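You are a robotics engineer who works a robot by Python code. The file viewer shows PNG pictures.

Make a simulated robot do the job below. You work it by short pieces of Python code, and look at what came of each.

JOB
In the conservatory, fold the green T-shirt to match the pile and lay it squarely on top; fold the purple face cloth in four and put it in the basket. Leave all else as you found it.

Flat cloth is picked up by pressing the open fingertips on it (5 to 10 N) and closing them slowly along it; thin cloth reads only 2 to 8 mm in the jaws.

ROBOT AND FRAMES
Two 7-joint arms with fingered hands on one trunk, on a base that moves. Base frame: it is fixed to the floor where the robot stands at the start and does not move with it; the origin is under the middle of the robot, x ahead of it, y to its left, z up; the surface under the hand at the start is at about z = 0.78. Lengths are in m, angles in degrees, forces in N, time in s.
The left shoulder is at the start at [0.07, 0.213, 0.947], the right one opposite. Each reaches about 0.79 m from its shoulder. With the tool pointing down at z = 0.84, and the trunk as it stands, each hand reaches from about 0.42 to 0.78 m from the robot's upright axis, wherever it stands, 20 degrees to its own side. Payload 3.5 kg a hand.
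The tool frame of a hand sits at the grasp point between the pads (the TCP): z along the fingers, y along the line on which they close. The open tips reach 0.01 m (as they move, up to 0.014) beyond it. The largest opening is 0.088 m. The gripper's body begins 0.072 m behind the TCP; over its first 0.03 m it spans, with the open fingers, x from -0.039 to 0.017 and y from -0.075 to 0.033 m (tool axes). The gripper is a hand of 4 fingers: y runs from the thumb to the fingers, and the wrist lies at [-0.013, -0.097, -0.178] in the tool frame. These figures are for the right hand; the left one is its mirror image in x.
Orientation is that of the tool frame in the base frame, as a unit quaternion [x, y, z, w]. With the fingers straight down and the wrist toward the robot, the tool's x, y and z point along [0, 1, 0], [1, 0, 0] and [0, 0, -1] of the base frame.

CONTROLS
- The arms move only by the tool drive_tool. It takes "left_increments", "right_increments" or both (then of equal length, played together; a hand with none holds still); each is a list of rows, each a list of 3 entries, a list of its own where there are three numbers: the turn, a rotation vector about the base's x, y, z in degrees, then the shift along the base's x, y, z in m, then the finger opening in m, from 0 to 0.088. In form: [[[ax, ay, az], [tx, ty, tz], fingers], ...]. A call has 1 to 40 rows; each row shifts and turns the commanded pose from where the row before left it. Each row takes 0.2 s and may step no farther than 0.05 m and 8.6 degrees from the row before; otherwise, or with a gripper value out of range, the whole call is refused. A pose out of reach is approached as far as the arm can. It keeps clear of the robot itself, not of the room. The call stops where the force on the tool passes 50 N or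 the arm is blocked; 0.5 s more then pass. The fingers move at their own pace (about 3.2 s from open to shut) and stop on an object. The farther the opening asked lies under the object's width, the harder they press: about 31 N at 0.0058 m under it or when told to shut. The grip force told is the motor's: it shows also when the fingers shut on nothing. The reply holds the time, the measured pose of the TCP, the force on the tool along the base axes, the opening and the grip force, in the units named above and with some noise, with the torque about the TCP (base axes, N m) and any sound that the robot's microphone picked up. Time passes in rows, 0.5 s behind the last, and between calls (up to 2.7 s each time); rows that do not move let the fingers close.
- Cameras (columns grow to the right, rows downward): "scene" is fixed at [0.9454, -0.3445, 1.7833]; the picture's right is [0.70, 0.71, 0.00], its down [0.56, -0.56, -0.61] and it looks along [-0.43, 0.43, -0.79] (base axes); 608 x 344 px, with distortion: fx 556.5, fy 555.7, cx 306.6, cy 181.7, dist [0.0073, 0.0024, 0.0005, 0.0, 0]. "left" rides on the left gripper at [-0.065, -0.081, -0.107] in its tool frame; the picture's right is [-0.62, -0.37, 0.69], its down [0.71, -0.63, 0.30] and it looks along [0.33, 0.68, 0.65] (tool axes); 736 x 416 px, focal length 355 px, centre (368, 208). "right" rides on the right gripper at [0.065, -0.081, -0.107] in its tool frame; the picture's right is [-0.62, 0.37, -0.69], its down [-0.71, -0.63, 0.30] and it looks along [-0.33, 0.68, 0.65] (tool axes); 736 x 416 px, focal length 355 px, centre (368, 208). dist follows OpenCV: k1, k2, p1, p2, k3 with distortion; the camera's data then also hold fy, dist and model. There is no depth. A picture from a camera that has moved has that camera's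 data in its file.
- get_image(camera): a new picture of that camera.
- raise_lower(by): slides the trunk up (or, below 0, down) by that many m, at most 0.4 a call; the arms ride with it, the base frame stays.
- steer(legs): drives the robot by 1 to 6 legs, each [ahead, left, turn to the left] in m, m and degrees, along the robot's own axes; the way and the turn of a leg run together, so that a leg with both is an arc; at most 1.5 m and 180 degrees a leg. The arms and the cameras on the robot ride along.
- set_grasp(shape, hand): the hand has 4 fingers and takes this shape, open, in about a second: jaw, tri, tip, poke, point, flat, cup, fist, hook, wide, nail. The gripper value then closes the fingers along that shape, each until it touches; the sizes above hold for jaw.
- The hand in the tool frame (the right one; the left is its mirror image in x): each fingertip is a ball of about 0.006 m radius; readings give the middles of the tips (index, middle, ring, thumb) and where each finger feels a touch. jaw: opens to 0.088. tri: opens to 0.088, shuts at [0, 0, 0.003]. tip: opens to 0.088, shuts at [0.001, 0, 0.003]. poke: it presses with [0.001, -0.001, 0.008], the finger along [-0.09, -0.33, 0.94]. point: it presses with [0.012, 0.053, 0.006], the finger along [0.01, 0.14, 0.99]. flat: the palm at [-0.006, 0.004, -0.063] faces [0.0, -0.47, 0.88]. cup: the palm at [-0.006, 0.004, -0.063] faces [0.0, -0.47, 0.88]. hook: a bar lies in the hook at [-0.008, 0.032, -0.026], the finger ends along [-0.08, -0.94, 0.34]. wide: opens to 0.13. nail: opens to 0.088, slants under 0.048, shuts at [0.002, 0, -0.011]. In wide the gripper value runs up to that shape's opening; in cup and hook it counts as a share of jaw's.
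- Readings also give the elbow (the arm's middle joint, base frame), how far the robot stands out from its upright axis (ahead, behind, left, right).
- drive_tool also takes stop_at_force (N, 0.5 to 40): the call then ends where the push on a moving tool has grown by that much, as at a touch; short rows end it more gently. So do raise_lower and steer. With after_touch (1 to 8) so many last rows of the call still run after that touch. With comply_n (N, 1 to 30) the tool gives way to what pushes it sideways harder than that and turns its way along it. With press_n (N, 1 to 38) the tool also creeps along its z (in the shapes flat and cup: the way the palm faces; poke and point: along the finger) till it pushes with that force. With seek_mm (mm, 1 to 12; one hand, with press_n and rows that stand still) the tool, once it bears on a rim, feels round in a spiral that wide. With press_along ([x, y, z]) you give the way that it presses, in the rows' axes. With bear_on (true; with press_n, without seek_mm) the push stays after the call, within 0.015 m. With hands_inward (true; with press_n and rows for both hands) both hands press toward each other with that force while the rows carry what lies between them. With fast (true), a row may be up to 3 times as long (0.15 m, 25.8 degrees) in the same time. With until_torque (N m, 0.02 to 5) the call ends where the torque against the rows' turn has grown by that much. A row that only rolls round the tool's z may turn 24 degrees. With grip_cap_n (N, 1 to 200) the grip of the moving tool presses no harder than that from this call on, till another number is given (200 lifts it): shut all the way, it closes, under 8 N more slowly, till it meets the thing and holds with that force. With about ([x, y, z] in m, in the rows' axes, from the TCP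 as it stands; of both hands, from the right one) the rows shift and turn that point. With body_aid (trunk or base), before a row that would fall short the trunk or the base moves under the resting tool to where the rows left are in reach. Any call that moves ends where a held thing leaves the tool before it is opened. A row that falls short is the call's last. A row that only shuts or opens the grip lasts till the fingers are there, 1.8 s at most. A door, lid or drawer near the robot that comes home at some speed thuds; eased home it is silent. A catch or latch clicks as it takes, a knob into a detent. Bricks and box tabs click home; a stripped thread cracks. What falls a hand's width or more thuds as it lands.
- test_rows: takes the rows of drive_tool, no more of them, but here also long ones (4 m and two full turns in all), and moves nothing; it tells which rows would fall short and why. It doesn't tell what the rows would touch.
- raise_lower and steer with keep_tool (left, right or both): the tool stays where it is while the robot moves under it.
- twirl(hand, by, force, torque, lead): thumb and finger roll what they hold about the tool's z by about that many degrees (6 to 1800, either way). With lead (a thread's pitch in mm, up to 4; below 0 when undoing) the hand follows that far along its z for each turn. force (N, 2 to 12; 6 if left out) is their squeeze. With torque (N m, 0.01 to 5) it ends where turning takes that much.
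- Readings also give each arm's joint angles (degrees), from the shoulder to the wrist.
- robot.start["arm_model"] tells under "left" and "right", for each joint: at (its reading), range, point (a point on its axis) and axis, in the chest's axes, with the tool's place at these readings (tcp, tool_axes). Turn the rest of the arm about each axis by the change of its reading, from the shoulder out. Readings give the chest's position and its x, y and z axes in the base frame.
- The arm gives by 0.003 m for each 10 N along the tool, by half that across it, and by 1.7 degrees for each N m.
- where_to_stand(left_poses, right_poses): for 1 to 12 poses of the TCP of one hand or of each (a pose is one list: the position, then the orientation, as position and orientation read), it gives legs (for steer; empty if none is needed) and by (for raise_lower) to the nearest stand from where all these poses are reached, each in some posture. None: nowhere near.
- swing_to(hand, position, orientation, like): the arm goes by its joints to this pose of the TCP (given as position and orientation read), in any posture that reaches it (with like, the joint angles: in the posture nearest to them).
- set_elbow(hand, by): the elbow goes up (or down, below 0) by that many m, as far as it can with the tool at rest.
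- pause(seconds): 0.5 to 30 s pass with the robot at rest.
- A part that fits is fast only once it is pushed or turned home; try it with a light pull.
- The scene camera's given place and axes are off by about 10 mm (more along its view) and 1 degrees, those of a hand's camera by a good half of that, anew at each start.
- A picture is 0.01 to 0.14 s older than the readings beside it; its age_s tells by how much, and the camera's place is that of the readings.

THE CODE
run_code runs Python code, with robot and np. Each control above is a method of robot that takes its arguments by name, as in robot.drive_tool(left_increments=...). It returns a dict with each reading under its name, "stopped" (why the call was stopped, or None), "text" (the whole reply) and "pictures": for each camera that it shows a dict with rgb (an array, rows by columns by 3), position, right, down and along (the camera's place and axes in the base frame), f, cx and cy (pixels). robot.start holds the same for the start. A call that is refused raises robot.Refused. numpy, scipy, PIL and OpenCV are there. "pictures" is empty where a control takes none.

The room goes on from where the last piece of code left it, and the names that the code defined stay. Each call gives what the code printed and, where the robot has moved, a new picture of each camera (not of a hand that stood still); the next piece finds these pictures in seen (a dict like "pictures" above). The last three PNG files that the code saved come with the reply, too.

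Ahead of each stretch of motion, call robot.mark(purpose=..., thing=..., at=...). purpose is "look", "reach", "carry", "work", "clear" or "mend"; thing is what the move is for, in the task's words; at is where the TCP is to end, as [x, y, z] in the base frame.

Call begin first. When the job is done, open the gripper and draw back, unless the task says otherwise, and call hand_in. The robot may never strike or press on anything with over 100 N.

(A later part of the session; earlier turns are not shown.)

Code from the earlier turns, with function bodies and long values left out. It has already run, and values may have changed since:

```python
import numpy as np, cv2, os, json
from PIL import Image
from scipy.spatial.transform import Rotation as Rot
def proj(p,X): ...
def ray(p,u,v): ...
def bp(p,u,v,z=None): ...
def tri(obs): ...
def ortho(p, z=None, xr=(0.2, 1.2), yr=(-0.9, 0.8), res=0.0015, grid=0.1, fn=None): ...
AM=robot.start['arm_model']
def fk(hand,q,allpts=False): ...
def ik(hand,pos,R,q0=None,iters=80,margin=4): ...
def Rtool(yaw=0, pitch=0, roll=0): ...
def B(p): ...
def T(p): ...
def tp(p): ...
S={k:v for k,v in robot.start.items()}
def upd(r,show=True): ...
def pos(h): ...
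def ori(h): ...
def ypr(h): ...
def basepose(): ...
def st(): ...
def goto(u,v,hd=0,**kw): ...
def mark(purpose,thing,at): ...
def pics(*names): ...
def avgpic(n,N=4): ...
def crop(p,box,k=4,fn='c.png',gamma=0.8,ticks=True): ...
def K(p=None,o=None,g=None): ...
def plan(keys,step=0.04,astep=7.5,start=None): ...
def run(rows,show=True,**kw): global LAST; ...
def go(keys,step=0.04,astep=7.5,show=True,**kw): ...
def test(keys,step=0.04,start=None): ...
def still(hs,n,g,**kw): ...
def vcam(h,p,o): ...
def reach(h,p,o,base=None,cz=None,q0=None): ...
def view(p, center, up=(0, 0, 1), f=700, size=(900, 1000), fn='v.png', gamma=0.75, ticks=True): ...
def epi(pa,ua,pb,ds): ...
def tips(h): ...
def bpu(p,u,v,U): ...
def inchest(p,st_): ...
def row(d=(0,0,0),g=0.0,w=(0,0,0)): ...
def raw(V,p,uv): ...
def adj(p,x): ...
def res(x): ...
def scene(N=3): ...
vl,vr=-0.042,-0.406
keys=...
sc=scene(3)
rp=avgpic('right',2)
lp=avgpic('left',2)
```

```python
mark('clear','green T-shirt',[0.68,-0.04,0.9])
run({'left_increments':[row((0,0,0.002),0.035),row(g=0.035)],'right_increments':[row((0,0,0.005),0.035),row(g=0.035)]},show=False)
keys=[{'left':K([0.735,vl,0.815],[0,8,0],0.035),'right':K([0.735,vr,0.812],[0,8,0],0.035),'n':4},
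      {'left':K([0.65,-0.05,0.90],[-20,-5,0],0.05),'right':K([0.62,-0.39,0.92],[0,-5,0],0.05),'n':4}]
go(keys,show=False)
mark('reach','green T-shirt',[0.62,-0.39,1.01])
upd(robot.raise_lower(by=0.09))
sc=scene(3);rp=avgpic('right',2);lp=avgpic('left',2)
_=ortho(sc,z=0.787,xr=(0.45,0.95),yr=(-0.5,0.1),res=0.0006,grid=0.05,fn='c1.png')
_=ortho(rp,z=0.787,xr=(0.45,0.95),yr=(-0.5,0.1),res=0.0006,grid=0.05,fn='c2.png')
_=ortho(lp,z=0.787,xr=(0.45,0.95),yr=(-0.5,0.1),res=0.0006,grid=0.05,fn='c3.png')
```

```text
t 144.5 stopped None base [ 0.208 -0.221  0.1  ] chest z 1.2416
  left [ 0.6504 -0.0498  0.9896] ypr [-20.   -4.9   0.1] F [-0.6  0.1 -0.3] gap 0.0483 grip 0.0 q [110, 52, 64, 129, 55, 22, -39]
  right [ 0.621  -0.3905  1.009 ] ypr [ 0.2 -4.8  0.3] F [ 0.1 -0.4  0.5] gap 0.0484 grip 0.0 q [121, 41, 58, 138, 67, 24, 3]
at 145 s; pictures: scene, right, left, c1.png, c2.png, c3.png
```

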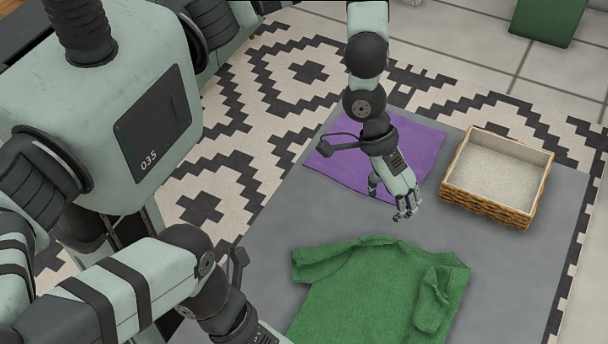

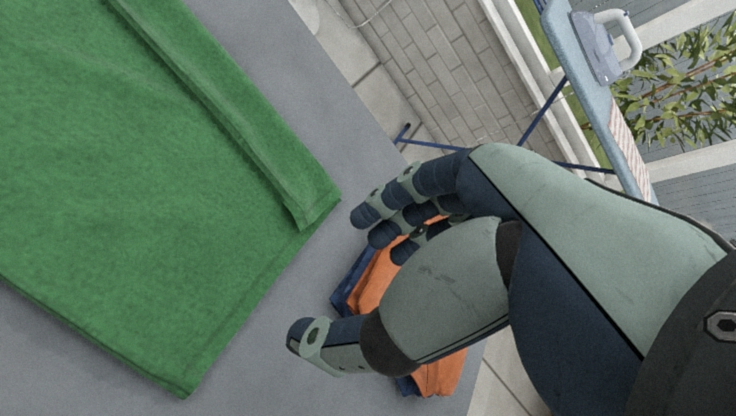

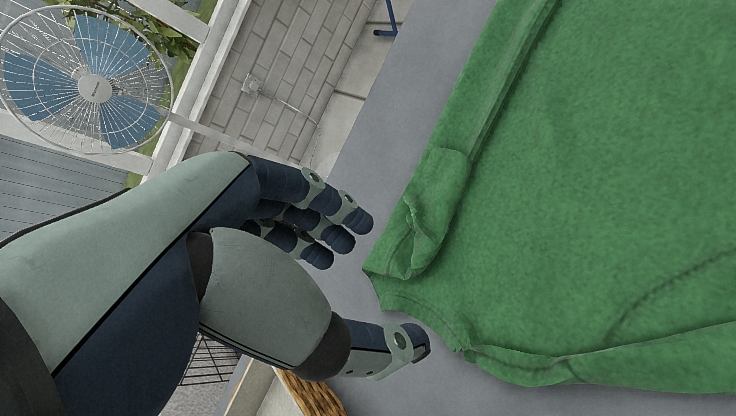

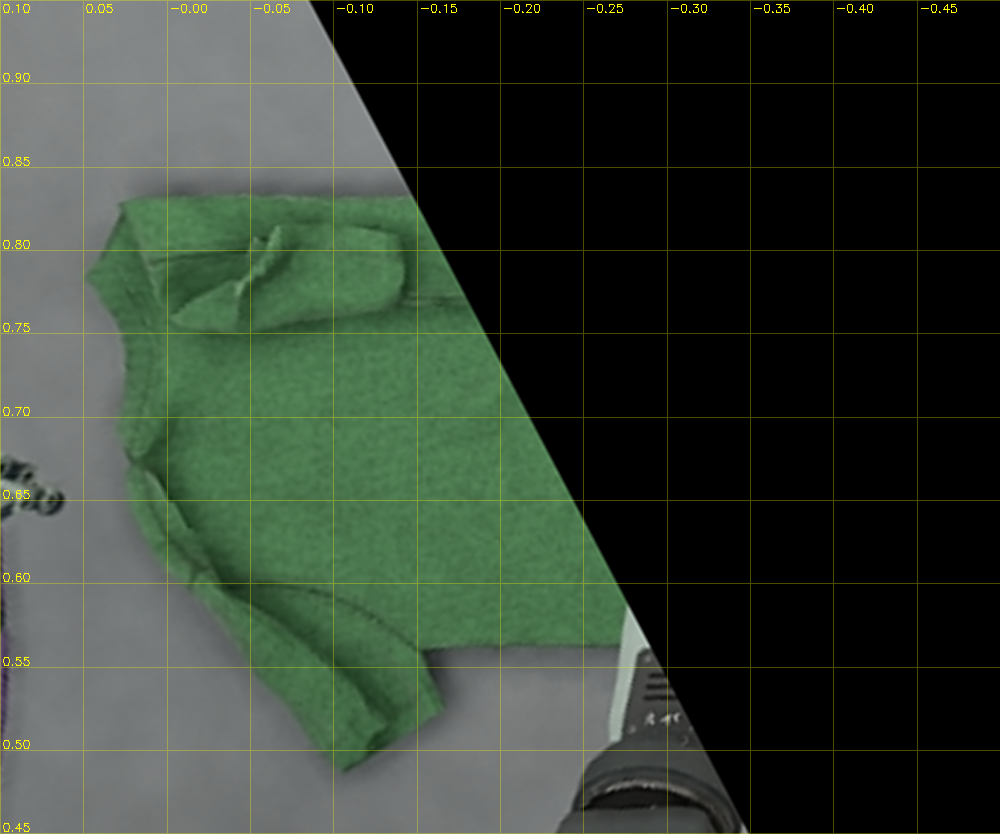

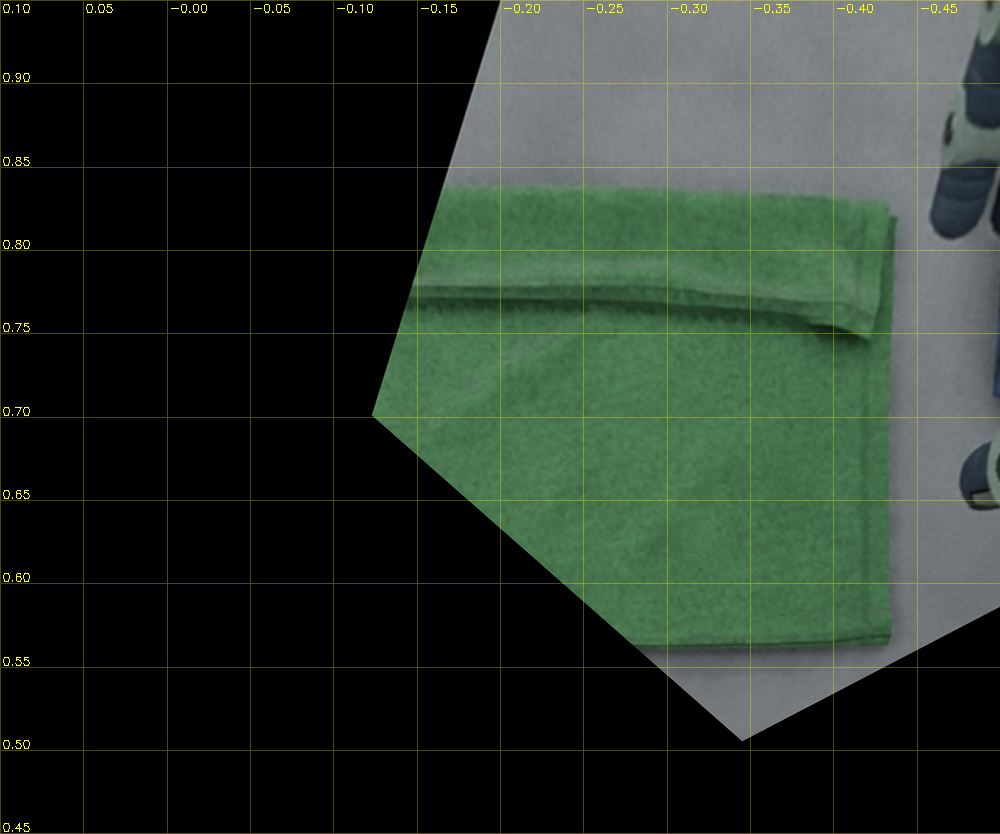

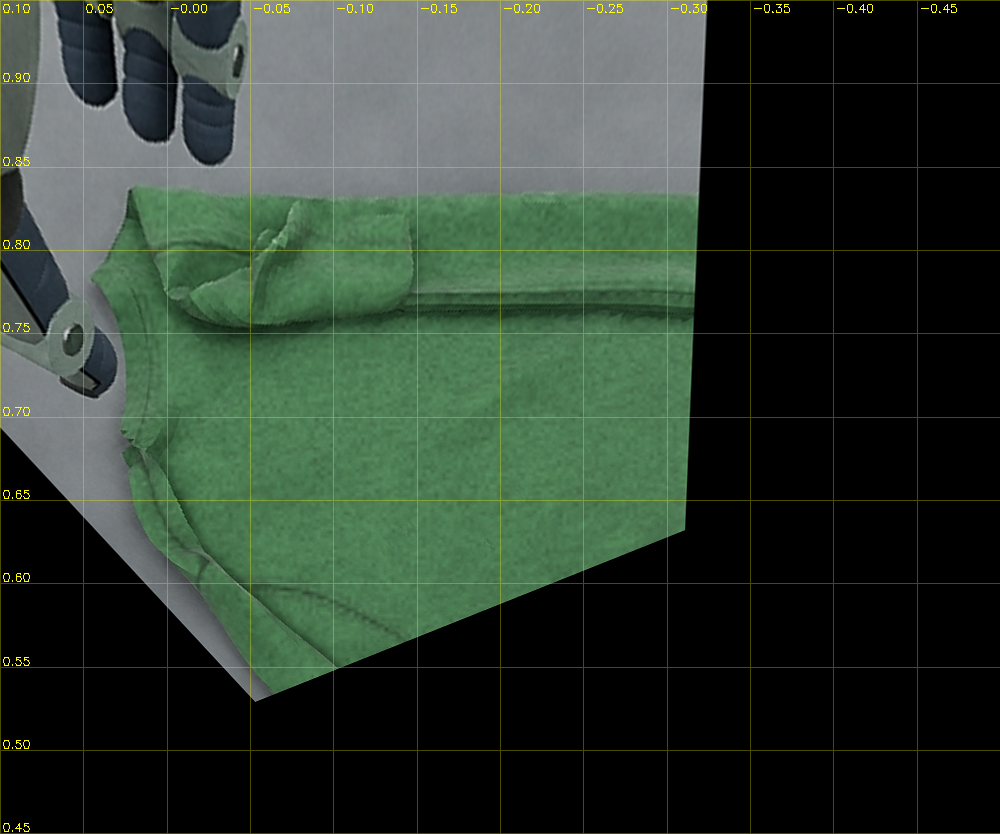

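```python
keys=[{'left':K([0.603,-0.03,0.835],[-53,-15,0],0.05),'right':K([0.585,-0.402,0.86],[0,0,0],0.05),'n':5},
      {'left':K([0.602,-0.029,0.801]),'right':K([0.572,-0.405,0.82]),'n':2},
      {'left':K([0.57,0.014,0.800]),'n':3},{'left':K([0.538,0.058,0.799]),'n':3},{'left':K([0.53,0.02,0.87],[-35,-5,0]),'n':3}]
test(keys)
```

```text
19 rows: every row is in reach
left fingertips at the last pose, as now bent (base frame): [[0.526, 0.164, 0.864], [0.531, 0.177, 0.865], [0.536, 0.19, 0.868], [0.469, 0.187, 0.87]]
right fingertips at the last pose, as now bent (base frame): [[0.694, -0.202, 0.818], [0.698, -0.215, 0.817], [0.703, -0.229, 0.821], [0.636, -0.225, 0.819]]
at 145 s; pictures: scene
```

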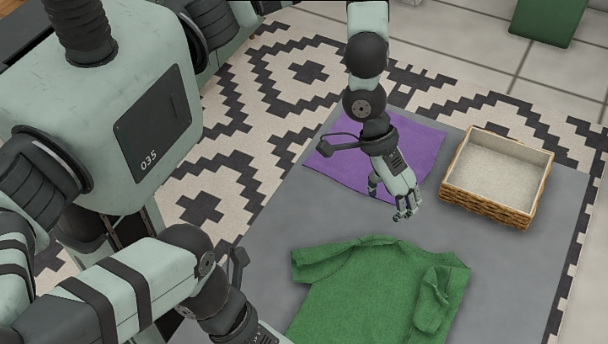

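```python
mark('reach','green T-shirt',[0.576,-0.403,0.79])
go([{'left':K([0.603,-0.03,0.835],[-53,-15,0],0.05),'right':K([0.578,-0.403,0.85],[0,0,0],0.033),'n':5},{'right':K([0.576,-0.403,0.805]),'n':3}])
def pinch(hs,g0,side,press=5,cap=12,down=0.008):
    # side[h]: +1 keeps the fingers still, -1 the thumb, 0 closes to the middle
    rows={}
    gs=list(np.arange(g0-0.005,0.0125,-0.005))
    for h in hs:
        y=ori(h)[:,1].copy(); y[2]=0; y/=np.linalg.norm(y); s=side[h]
        rr=[row((0,0,-down),g0)]+[row(g=g0)]*4
        for g in gs: rr.append(row(s*y*0.0025,g))
        rem=gs[-1]/2
        rr+=[row(s*y*rem/3,0.0)]*3+[row(g=0.0)]*2
        rows[h+'_increments']=rr
    r=run(rows,press_n=press,grip_cap_n=cap)
    for h in hs: print(h,S[h+'_fingertips'])
    return r
rp=avgpic('right',2);_=ortho(rp,z=0.786,xr=(0.5,0.7),yr=(-0.48,-0.28),res=0.0003,grid=0.025,fn='c1.png');print(tips('right').round(3))
```

```text
t 146.9 stopped None base [ 0.208 -0.221  0.1  ] chest z 1.2395
  left [ 0.602  -0.0295  0.8357] ypr [-53.2 -14.9   0. ] F [-0.7 -0.1 -0.4] gap 0.0483 grip 0.1 q [91, 51, 53, 114, 33, 15, -90]
  right [ 0.5753 -0.4031  0.8062] ypr [ 0.  -0.1 -0.2] F [ 0.3 -0.5  0.4] gap 0.0337 grip 0.0 q [88, 38, 33, 125, 13, 65, -37]
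[[ 0.597 -0.398  0.803]
 [ 0.598 -0.412  0.803]
 [ 0.599 -0.426  0.806]
 [ 0.552 -0.403  0.804]]
at 147 s; pictures: scene, right, left, c1.png
```

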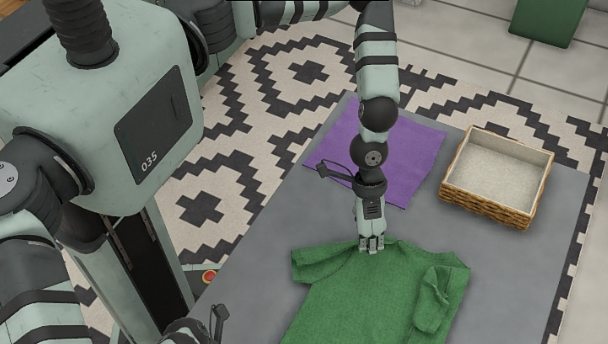

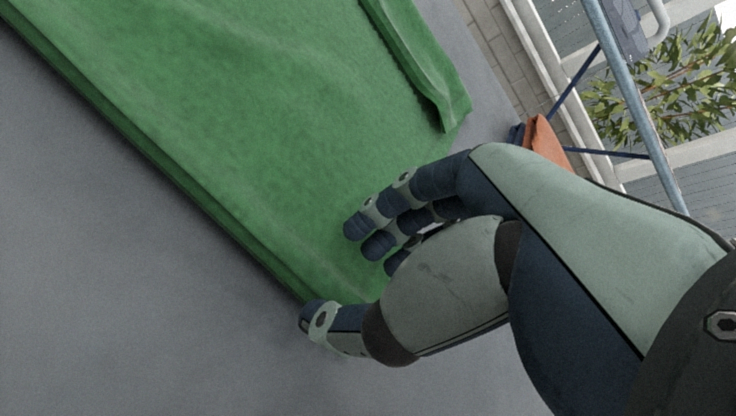

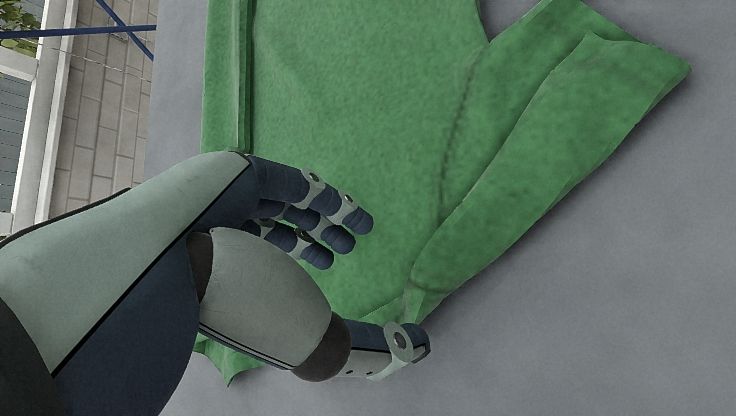

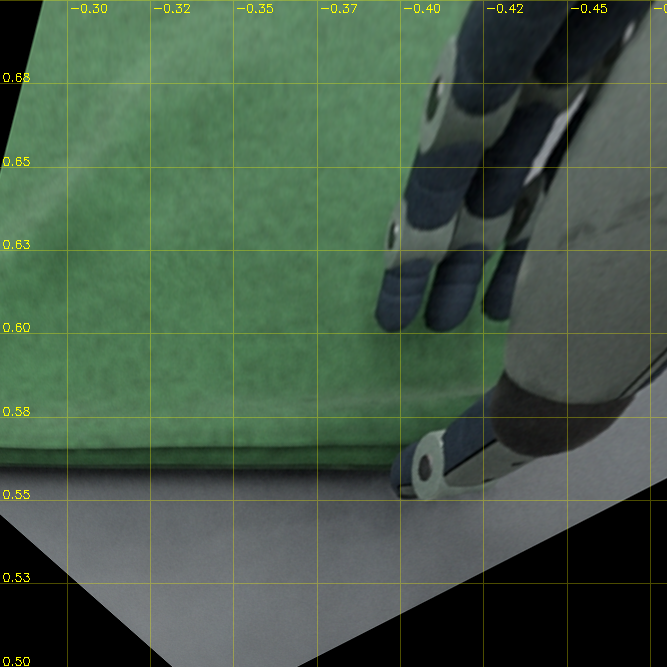

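```python
pinch(['right'],0.033,{'right':1})
mark('work','green T-shirt',[0.538,0.058,0.80])
go([{'left':K([0.603,-0.031,0.801],[-53,-15,0],0.05),'n':2},{'left':K([0.57,0.014,0.800]),'n':3},{'left':K([0.538,0.058,0.799]),'n':3},{'left':K([0.51,0.0,0.88],[-30,-5,0]),'n':4}])
sc=scene(3);lp=avgpic('left',2)
_=ortho(sc,z=0.787,xr=(0.4,0.9),yr=(-0.3,0.12),res=0.0006,grid=0.05,fn='c1.png')
```

```text
t 150.2 stopped None base [ 0.208 -0.221  0.1  ] chest z 1.2395
  left [ 0.6017 -0.0294  0.8358] ypr [-53.2 -14.9   0. ] F [-0.8 -0.1 -0.4] gap 0.0483 grip 0.1 q [91, 51, 53, 114, 33, 15, -90]
  right [ 0.5923 -0.4029  0.7927] ypr [-0.2  0.1 -0.1] F [-0.2 -0.8  5.1] gap 0.0 grip 12.1 q [87, 36, 33, 120, 12, 62, -37]
right [[0.0063, 0.0027, 0.004], [-0.0097, 0.0019, 0.0032], [-0.0229, -0.0011, 0.0001], [-0.0001, -0.0082, 0.0033]]
t 153.4 stopped None base [ 0.208 -0.221  0.1  ] chest z 1.2416
  left [0.5104 0.0006 0.8814] ypr [-30.   -5.   -0.1] F [-0.4 -0.2 -0.3] gap 0.0483 grip 0.0 q [92, 80, 46, 142, 22, 38, -90]
  right [ 0.592  -0.402   0.7931] ypr [-0.2 -0.   0. ] F [-0.1  0.   4.5] gap 0.0 grip 12.1 q [86, 36, 33, 120, 11, 62, -37]
at 153 s; pictures: scene, right, left, c1.png
```

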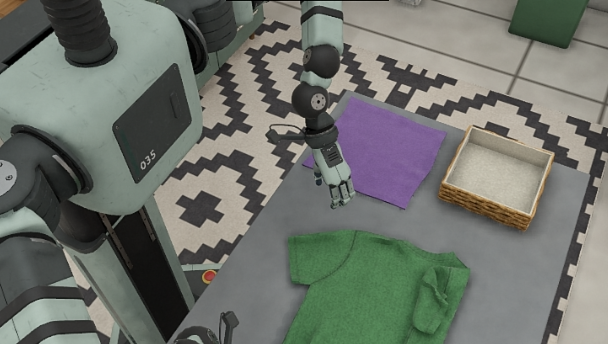

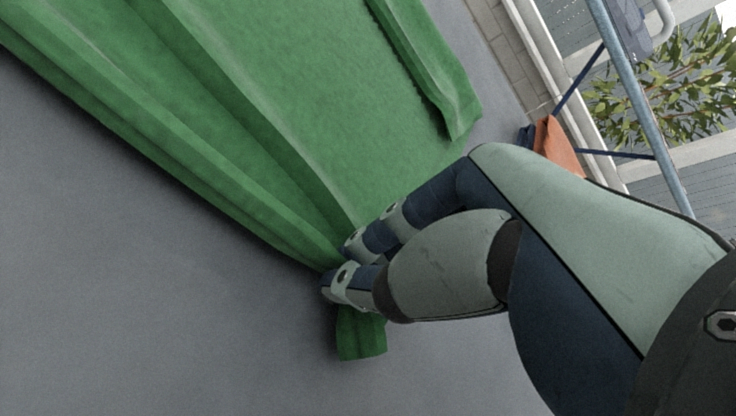

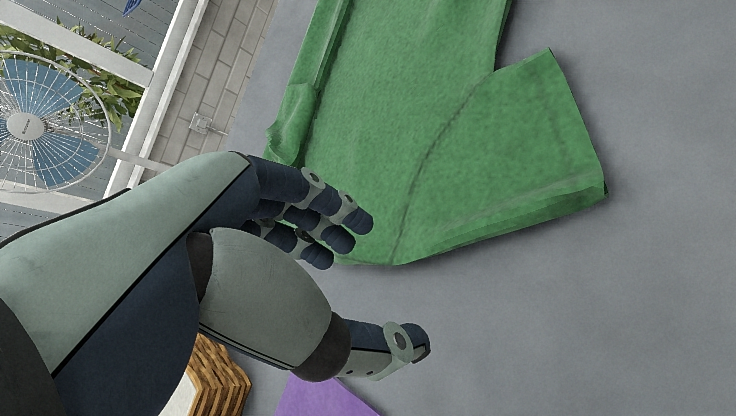

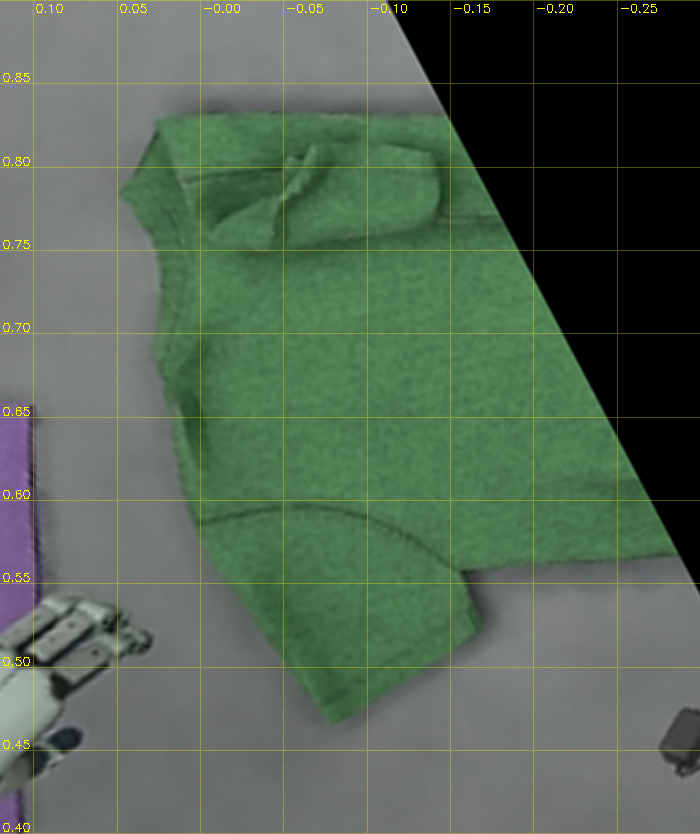

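```python
_=ortho(lp,z=0.785,xr=(0.42,0.7),yr=(-0.22,0.06),res=0.0004,grid=0.025,fn='c1.png')
for yaw in (0,-20):
    keys=[{'left':K([0.482,-0.078,0.83],[yaw,0,0],0.035)},{'left':K([0.482,-0.078,0.787])},
      {'left':K([0.54,-0.078,0.88],[yaw,-5,0]),'right':K([0.605,-0.403,0.818],[0,-5,0])},
      {'left':K([0.64,-0.078,0.915],[yaw,-12,0]),'right':K([0.636,-0.403,0.83],[0,-12,0])},
      {'left':K([0.77,-0.078,0.815],[yaw,-20,0]),'right':K([0.672,-0.403,0.805],[0,-25,0])}]
    test(keys)
```

```text
19 rows: left hand would fall short: row 1, 2, 3 (row 1: joint 4 at its end (1 is at the shoulder); short by 0.009 m and 3.0 degrees; another posture of the arm reaches the last pose; with body_aid the robot looks for a place from which the rows are in reach)
left fingertips at the last pose, as now bent (base frame): [[0.787, 0.158, 0.799], [0.783, 0.172, 0.8], [0.78, 0.185, 0.803], [0.73, 0.146, 0.821]]
right fingertips at the last pose, as now bent (base frame): [[0.764, -0.183, 0.797], [0.765, -0.194, 0.799], [0.768, -0.208, 0.803], [0.755, -0.189, 0.802]]
16 rows: every row is in reach
left fingertips at the last pose, as now bent (base frame): [[0.787, 0.149, 0.799], [0.787, 0.162, 0.8], [0.789, 0.176, 0.803], [0.729, 0.156, 0.821]]
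right fingertips at the last pose, as now bent (base frame): [[0.764, -0.183, 0.797], [0.765, -0.194, 0.799], [0.768, -0.208, 0.803], [0.755, -0.189, 0.802]]
at 153 s; pictures: scene, c1.png
```

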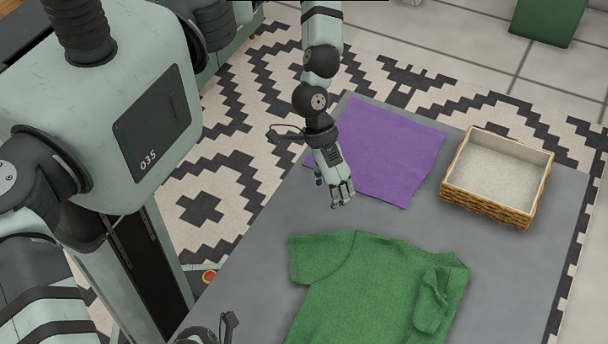

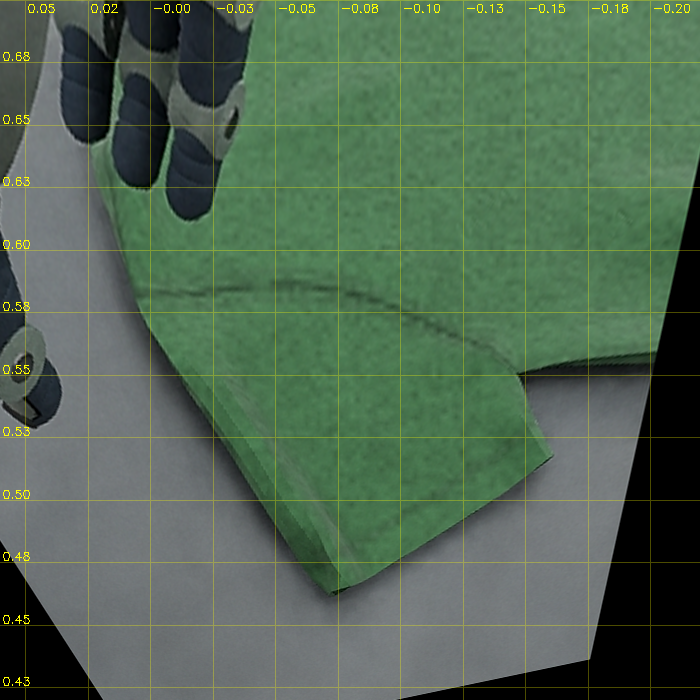

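```python
mark('reach','green T-shirt',[0.478,-0.076,0.787])
go([{'left':K([0.48,-0.072,0.83],[-20,0,0],0.036),'n':3},{'left':K([0.478,-0.076,0.80]),'n':2}],show=False)
Pa=pics('left');Image.fromarray(Pa['left']['rgb']).save('c1.png')
pinch(['left'],0.036,{'left':1})
```

```text
t 158.3 stopped None base [ 0.208 -0.221  0.1  ] chest z 1.2421
  left [ 0.4951 -0.0831  0.7855] ypr [-19.8   0.2   0.2] F [-1.   0.4  5.3] gap 0.009 grip 11.5 q [47, 52, 53, 128, -44, 58, -127]
  right [ 0.5919 -0.4022  0.7931] ypr [-0.2  0.1  0.1] F [-0.   0.6  4.3] gap 0.0 grip 12.3 q [86, 36, 33, 120, 11, 62, -37]
left [[-0.005, 0.0083, 0.0022], [0.0089, 0.0076, 0.002], [0.0225, 0.0067, 0.0011], [-0.0013, -0.0024, 0.0004]]
at 158 s; pictures: scene, left, c1.png
```

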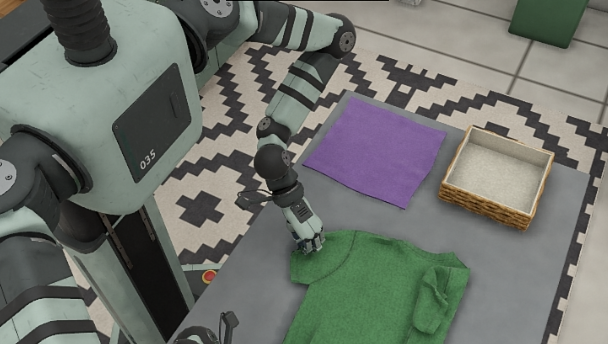

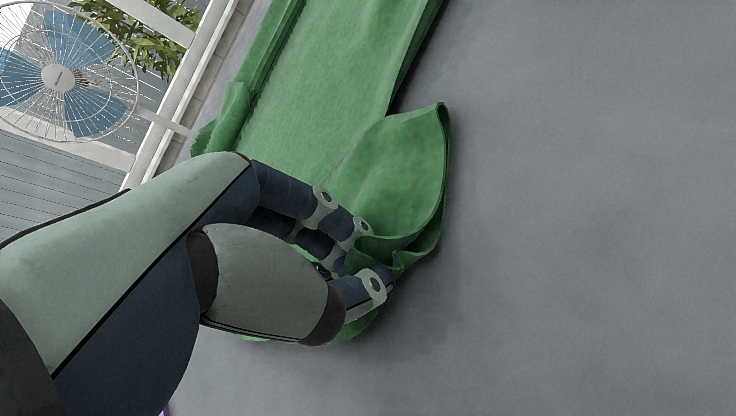

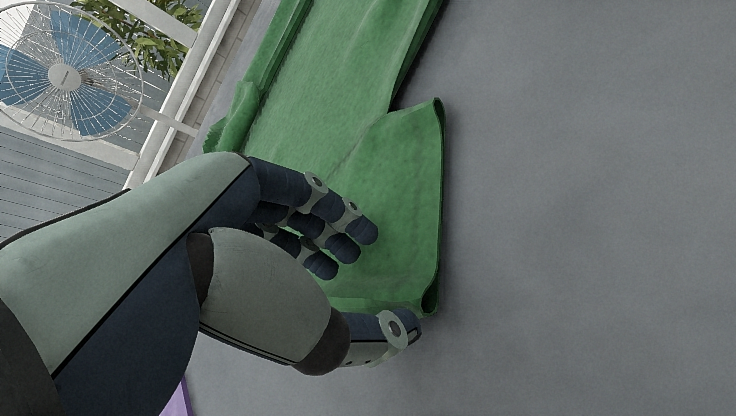

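```python
vl,vr=-0.082,-0.402
keys=[{'left':K([0.545,vl,0.868],[-20,-5,0]),'right':K([0.605,vr,0.817],[0,-5,0]),'n':4},
      {'left':K([0.645,vl,0.903],[-18,-12,0]),'right':K([0.636,vr,0.828],[0,-13,0]),'n':4},
      {'left':K([0.762,vl,0.822],[-15,-20,0]),'right':K([0.668,vr,0.806],[0,-24,0]),'n':5}]
test(keys)
mark('work','green T-shirt',[0.762,vl,0.822])
go(keys)
sc=scene(3)
_=ortho(sc,z=0.79,xr=(0.5,0.9),yr=(-0.3,0.12),res=0.0005,grid=0.05,fn='c1.png')
```

```text
13 rows: every row is in reach
left fingertips at the last pose, as now bent (base frame): [[0.759, 0.145, 0.815], [0.758, 0.159, 0.815], [0.757, 0.173, 0.818], [0.749, 0.149, 0.821]]
right fingertips at the last pose, as now bent (base frame): [[0.76, -0.183, 0.798], [0.761, -0.194, 0.8], [0.764, -0.208, 0.804], [0.751, -0.189, 0.803]]
t 162.3 stopped None base [ 0.208 -0.221  0.1  ] chest z 1.243
  left [ 0.7632 -0.0822  0.8197] ypr [-15.2 -20.3  -0.2] F [-1.2  0.3 -0.7] gap 0.0066 grip 12.4 q [82, 21, 66, 66, 48, 5, -57]
  right [ 0.6675 -0.4042  0.804 ] ypr [ -0.1 -24.   -0.3] F [-0.2 -0.3  0.9] gap 0.0 grip 11.7 q [91, 29, 48, 93, 42, 13, -28]
at 162 s; pictures: scene, right, left, c1.png
```

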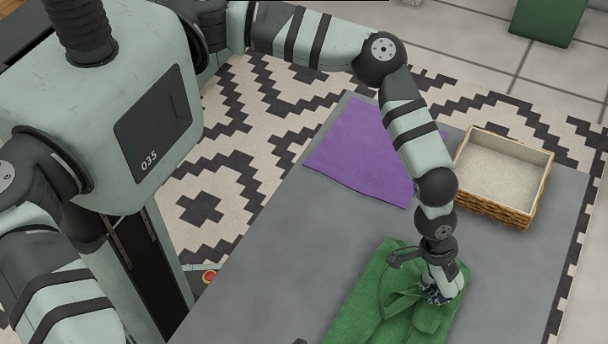

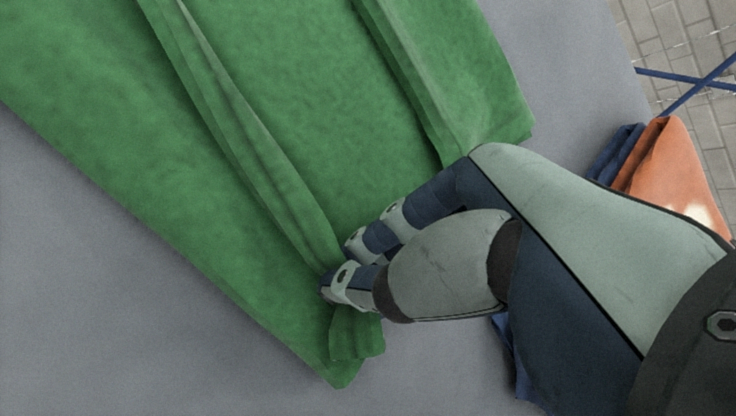

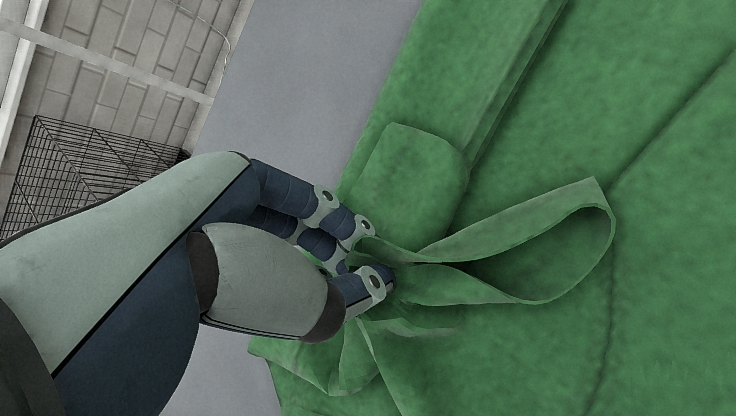

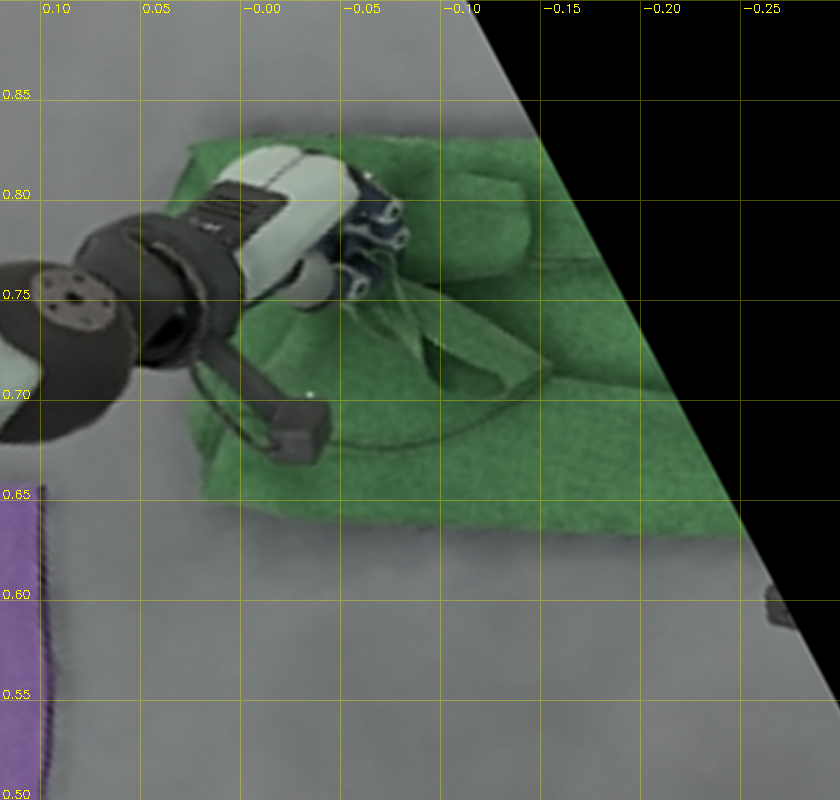

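```python
rp=avgpic('right',2)
_=ortho(rp,z=0.79,xr=(0.55,0.9),yr=(-0.5,-0.2),res=0.0005,grid=0.025,fn='c1.png')
```

```text
at 162 s; pictures: c1.png
```

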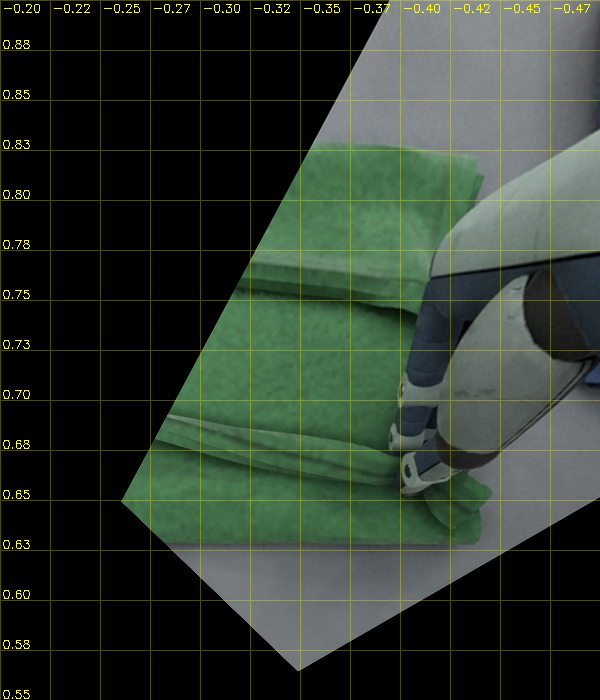

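```python
mark('clear','green T-shirt',[0.76,-0.06,0.98])
run({'left_increments':[row((0,0,0.004),0.04),row(g=0.04)],'right_increments':[row((0,0,0.006),0.04),row(g=0.04)]},show=False)
keys=[{'left':K([0.762,vl,0.82],[-15,4,0],0.04),'right':K([0.661,vr,0.808],[0,8,0],0.04),'n':4},
      {'left':K([0.835,vl+0.005,0.818],[-15,8,0]),'right':K([0.745,vr,0.808],[0,10,0]),'n':5},
      {'left':K([0.79,-0.03,0.90],[-30,0,0]),'right':K([0.72,-0.39,0.89],[10,0,0]),'n':3},
      {'left':K([0.70,0.04,1.0],[-40,-10,0]),'right':K([0.65,-0.36,1.0],[20,-10,0]),'n':4}]
test(keys);go(keys)
sc=scene(3);rp=avgpic('right',2);lp=avgpic('left',2)
_=ortho(sc,z=0.79,xr=(0.55,0.9),yr=(-0.5,0.1),res=0.0005,grid=0.05,fn='c1.png')
_=ortho(rp,z=0.79,xr=(0.55,0.9),yr=(-0.5,0.1),res=0.0005,grid=0.05,fn='c2.png')
_=ortho(lp,z=0.79,xr=(0.55,0.9),yr=(-0.5,0.1),res=0.0005,grid=0.05,fn='c3.png')
```

```text
18 rows: every row is in reach
left fingertips at the last pose, as now bent (base frame): [[0.678, 0.233, 0.993], [0.683, 0.246, 0.993], [0.689, 0.259, 0.996], [0.631, 0.258, 1.003]]
right fingertips at the last pose, as now bent (base frame): [[0.745, -0.13, 0.993], [0.753, -0.141, 0.993], [0.762, -0.152, 0.995], [0.706, -0.166, 1.002]]
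t 168.7 stopped None base [ 0.208 -0.221  0.1  ] chest z 1.2421
  left [0.6999 0.0409 1.0006] ypr [-39.8 -10.   -0.2] F [-0.5 -0.2 -0.6] gap 0.0398 grip 0.1 q [115, 59, 58, 106, 50, -6, -82]
  right [ 0.6495 -0.3597  1.0012] ypr [ 20.  -10.2   0.1] F [ 0.3 -0.1  0.5] gap 0.0392 grip 0.1 q [124, 37, 50, 126, 48, 13, -27]
at 169 s; pictures: scene, right, left, c1.png, c2.png, c3.png
```

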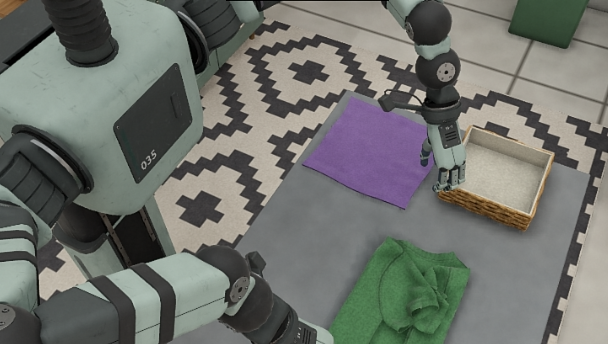

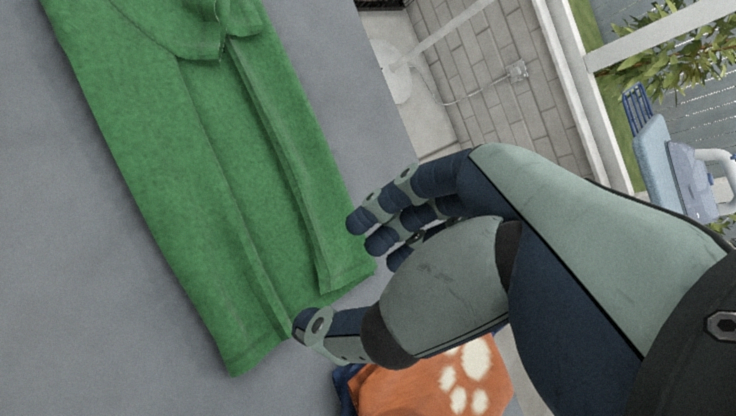

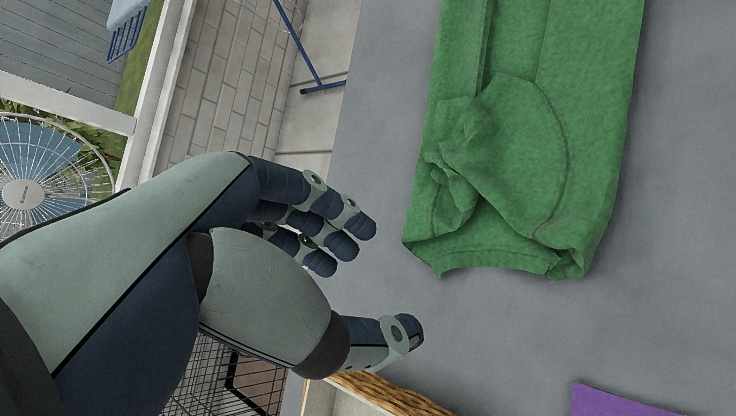

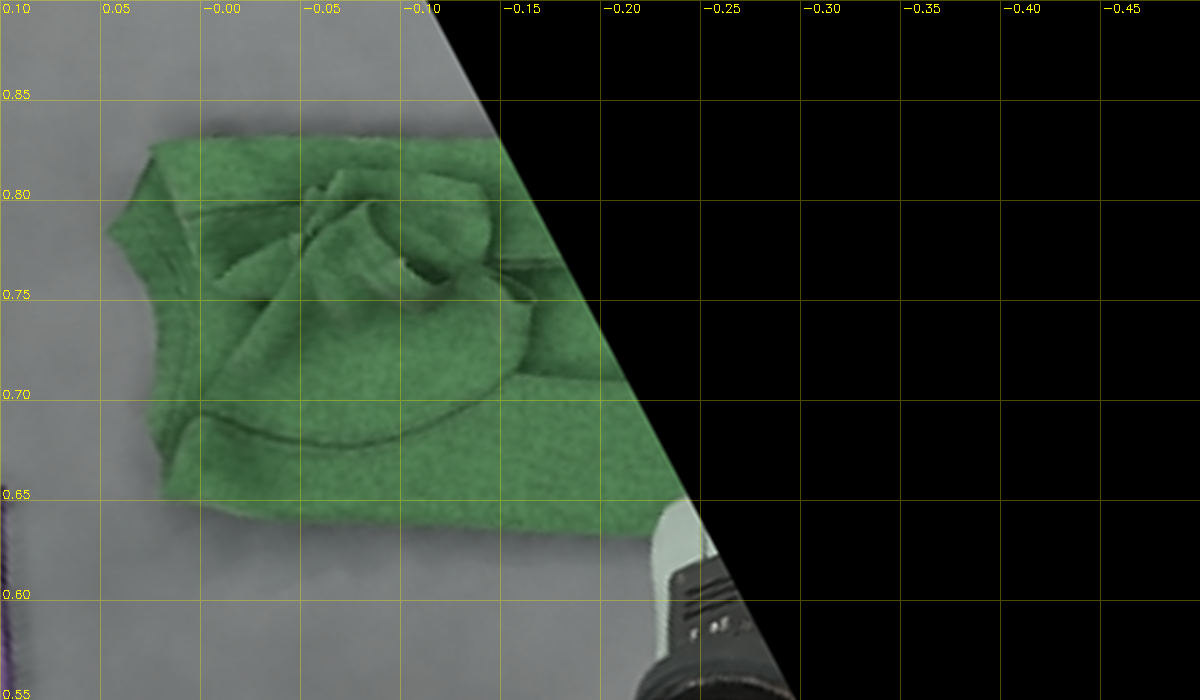

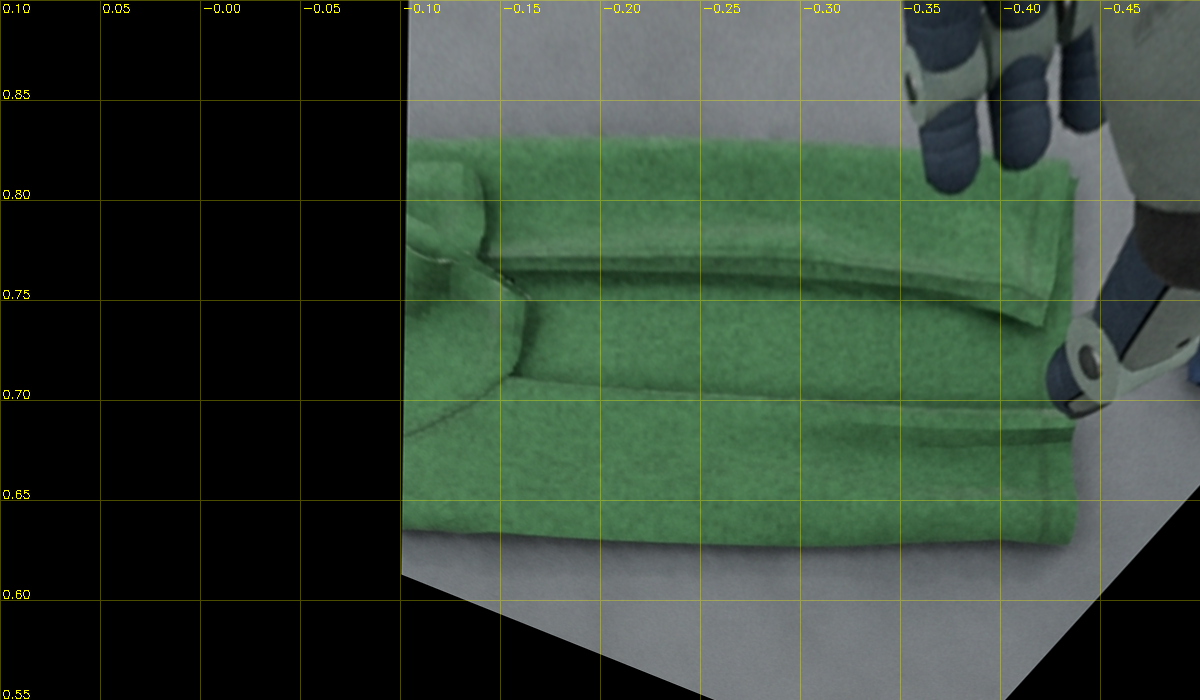

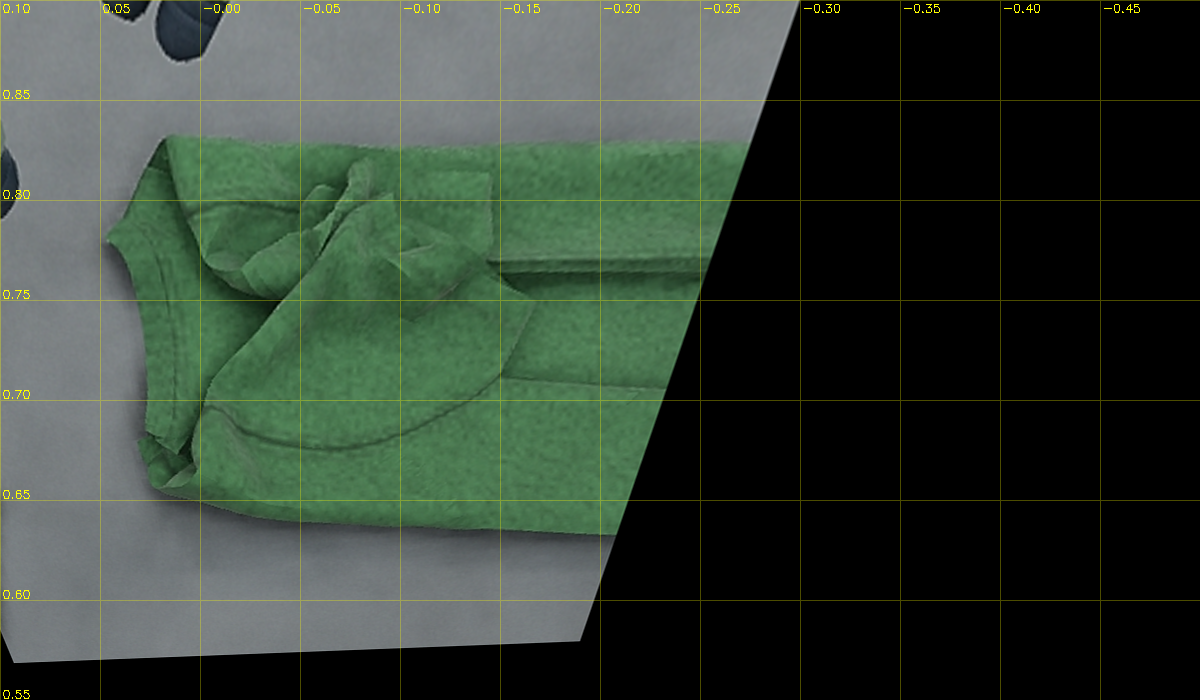

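```python
def margin(h,q):
    r=np.array(AM[h]['range']); return np.min(np.minimum(q-r[:,0],r[:,1]-q))
SEED={'left':[[95,30,50,85,30,0,-40],[90,10,40,70,50,10,60]],'right':[[95,25,50,70,10,-30,-95],[90,30,50,90,30,20,-30]]}
def ok(h,p,o,base,cz,m=8):
    Rb=Rot.from_euler('z',base[2],degrees=True).as_matrix()
    for q0 in SEED[h]:
        q,e=ik(h,Rb.T@(np.array(p)-[base[0],base[1],cz]),Rb.T@Rtool(*o),q0,iters=40,margin=m)
        if e<2e-3: return q
    return None
def scan(poses,u,vs,ths,cz):
    for th in ths:
        print('  th',th,' '.join(f"{v:+.2f}:"+''.join('+' if ok(h,p,o,(u,v,th),cz) is not None else '-' for h,p,o in poses) for v in vs))
for cz in (1.12,1.2):
    print('cz',cz,'hem')
    scan([('left',[0.655,-0.42,0.788],[65,0,0]),('right',[0.80,-0.42,0.79],[100,0,0])],0.22,np.arange(-0.6,-0.25,0.06),(15,25,35),cz)
    print('collar')
    scan([('left',[0.665,0.01,0.788],[65,0,0]),('right',[0.805,0.01,0.79],[100,0,0])],0.22,np.arange(-0.24,0.1,0.06),(15,25,35),cz)
```

```text
cz 1.12 hem
  th 15 -0.60:++ -0.54:-+ -0.48:-+ -0.42:-+ -0.36:-+ -0.30:-+
  th 25 -0.60:-+ -0.54:-+ -0.48:-+ -0.42:-+ -0.36:-+ -0.30:-+
  th 35 -0.60:-+ -0.54:-+ -0.48:-+ -0.42:-+ -0.36:-+ -0.30:-+
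collar
  th 15 -0.24:+- -0.18:++ -0.12:-+ -0.06:-+ +0.00:-+ +0.06:-+
  th 25 -0.24:++ -0.18:-+ -0.12:-+ -0.06:-+ +0.00:-+ +0.06:-+
  th 35 -0.24:-+ -0.18:-+ -0.12:-+ -0.06:-+ +0.00:-+ +0.06:-+
cz 1.2 hem
  th 15 -0.60:+- -0.54:-+ -0.48:-+ -0.42:-+ -0.36:-+ -0.30:-+
  th 25 -0.60:-+ -0.54:-+ -0.48:-+ -0.42:-+ -0.36:-+ -0.30:-+
  th 35 -0.60:++ -0.54:-+ -0.48:-+ -0.42:-+ -0.36:-+ -0.30:-+
collar
  th 15 -0.24:+- -0.18:+- -0.12:-+ -0.06:-+ +0.00:-+ +0.06:-+
  th 25 -0.24:+- -0.18:-+ -0.12:-+ -0.06:-+ +0.00:-+ +0.06:-+
  th 35 -0.24:++ -0.18:++ -0.12:-+ -0.06:-+ +0.00:-+ +0.06:-+
at 169 s; pictures: none, as the robot has not moved
```

```python
SEED={'left':[[95,30,50,85,30,0,-40],[100,30,48,90,18,-20,-107]],'right':[[95,25,50,70,10,-30,-95],[90,30,50,90,30,20,-30]]}
for cz in (1.15,):
    print('cz',cz,'pick')
    scan([('left',[0.665,0.008,0.787],[-85,0,0]),('right',[0.808,0.015,0.79],[60,0,0]),('left',[0.665,-0.1,0.9],[-85,-10,0]),('right',[0.80,-0.1,0.9],[70,10,0])],0.22,np.arange(-0.22,0.05,0.05),(0,8,16),cz)
    print('land')
    scan([('left',[0.66,-0.395,0.81],[-80,-22,0]),('right',[0.80,-0.40,0.81],[80,22,0]),('left',[0.66,-0.48,0.82],[-75,5,0]),('right',[0.80,-0.48,0.82],[80,-5,0])],0.22,np.arange(-0.55,-0.27,0.05),(0,8,16),cz)
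    print('regrasp')
    scan([('left',[0.655,-0.41,0.787],[25,0,0]),('right',[0.805,-0.42,0.79],[80,0,0])],0.22,np.arange(-0.55,-0.27,0.05),(0,8,16),cz)
    print('lay')
    scan([('left',[0.9,-0.525,1.03],[-65,0,0]),('right',[0.9,-0.68,1.03],[-10,0,0]),('left',[0.72,-0.525,0.83],[-65,0,0]),('right',[0.72,-0.68,0.83],[-10,0,0])],0.21,np.arange(-0.65,-0.37,0.05),(-10,0,8),cz)
```

```text
cz 1.15 pick
  th 0 -0.22:+-++ -0.17:+-++ -0.12:++++ -0.07:++++ -0.02:++++ +0.03:++++
  th 8 -0.22:+-++ -0.17:++++ -0.12:++++ -0.07:++++ -0.02:++++ +0.03:++++
  th 16 -0.22:++++ -0.17:++++ -0.12:++++ -0.07:++++ -0.02:++-+ +0.03:++-+
land
  th 0 -0.55:++++ -0.50:++++ -0.45:++++ -0.40:++++ -0.35:++++ -0.30:++++
  th 8 -0.55:++++ -0.50:++++ -0.45:++++ -0.40:++++ -0.35:++++ -0.30:-+++
  th 16 -0.55:++++ -0.50:++++ -0.45:++++ -0.40:++++ -0.35:-+++ -0.30:-+-+
regrasp
  th 0 -0.55:+- -0.50:++ -0.45:++ -0.40:-+ -0.35:-+ -0.30:-+
  th 8 -0.55:++ -0.50:++ -0.45:++ -0.40:-+ -0.35:-+ -0.30:-+
  th 16 -0.55:++ -0.50:++ -0.45:-+ -0.40:-+ -0.35:++ -0.30:-+
lay
  th -10 -0.65:+-++ -0.60:+-++ -0.55:+-++ -0.50:++++ -0.45:++++ -0.40:-+++
  th 0 -0.65:--++ -0.60:-+++ -0.55:-+++ -0.50:-+++ -0.45:-+++ -0.40:-+++
  th 8 -0.65:-+++ -0.60:-+++ -0.55:-+++ -0.50:-+++ -0.45:-+++ -0.40:-+++
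at 169 s; pictures: none, as the robot has not moved
```

```python
mark('reach','green T-shirt',[0.806,0.013,0.83])
goto(0.212,-0.15,10)
upd(robot.raise_lower(by=-0.09),False)
keys=[{'left':K([0.66,0.04,0.885],[-75,0,0],0.04),'right':K([0.76,-0.1,0.885],[52,0,0],0.04)},
      {'left':K([0.665,0.009,0.825],[-85,0,0]),'right':K([0.806,0.013,0.825],[60,0,0]),'step':0.03}]
test(keys)
```

```text
t 170.4 stopped None base [ 0.217 -0.15   9.7  ] chest z 1.2421
  left [0.6527 0.1916 1.0003] ypr [-30.3  -9.9  -0.2] F [-0.7 -0.1 -0.4] gap 0.0398 grip 0.1 q [115, 59, 58, 106, 50, -6, -82]
  right [ 0.6695 -0.2117  1.0017] ypr [ 29.6 -10.1  -0. ] F [0.4 0.2 0.5] gap 0.0392 grip 0.0 q [124, 37, 50, 126, 48, 13, -27]
13 rows: every row is in reach
left fingertips at the last pose, as now bent (base frame): [[0.638, 0.183, 0.82], [0.651, 0.188, 0.82], [0.664, 0.193, 0.823], [0.622, 0.233, 0.821]]
right fingertips at the last pose, as now bent (base frame): [[0.767, 0.28, 0.82], [0.781, 0.277, 0.82], [0.795, 0.274, 0.822], [0.761, 0.227, 0.82]]
at 172 s; pictures: scene, right, left
```

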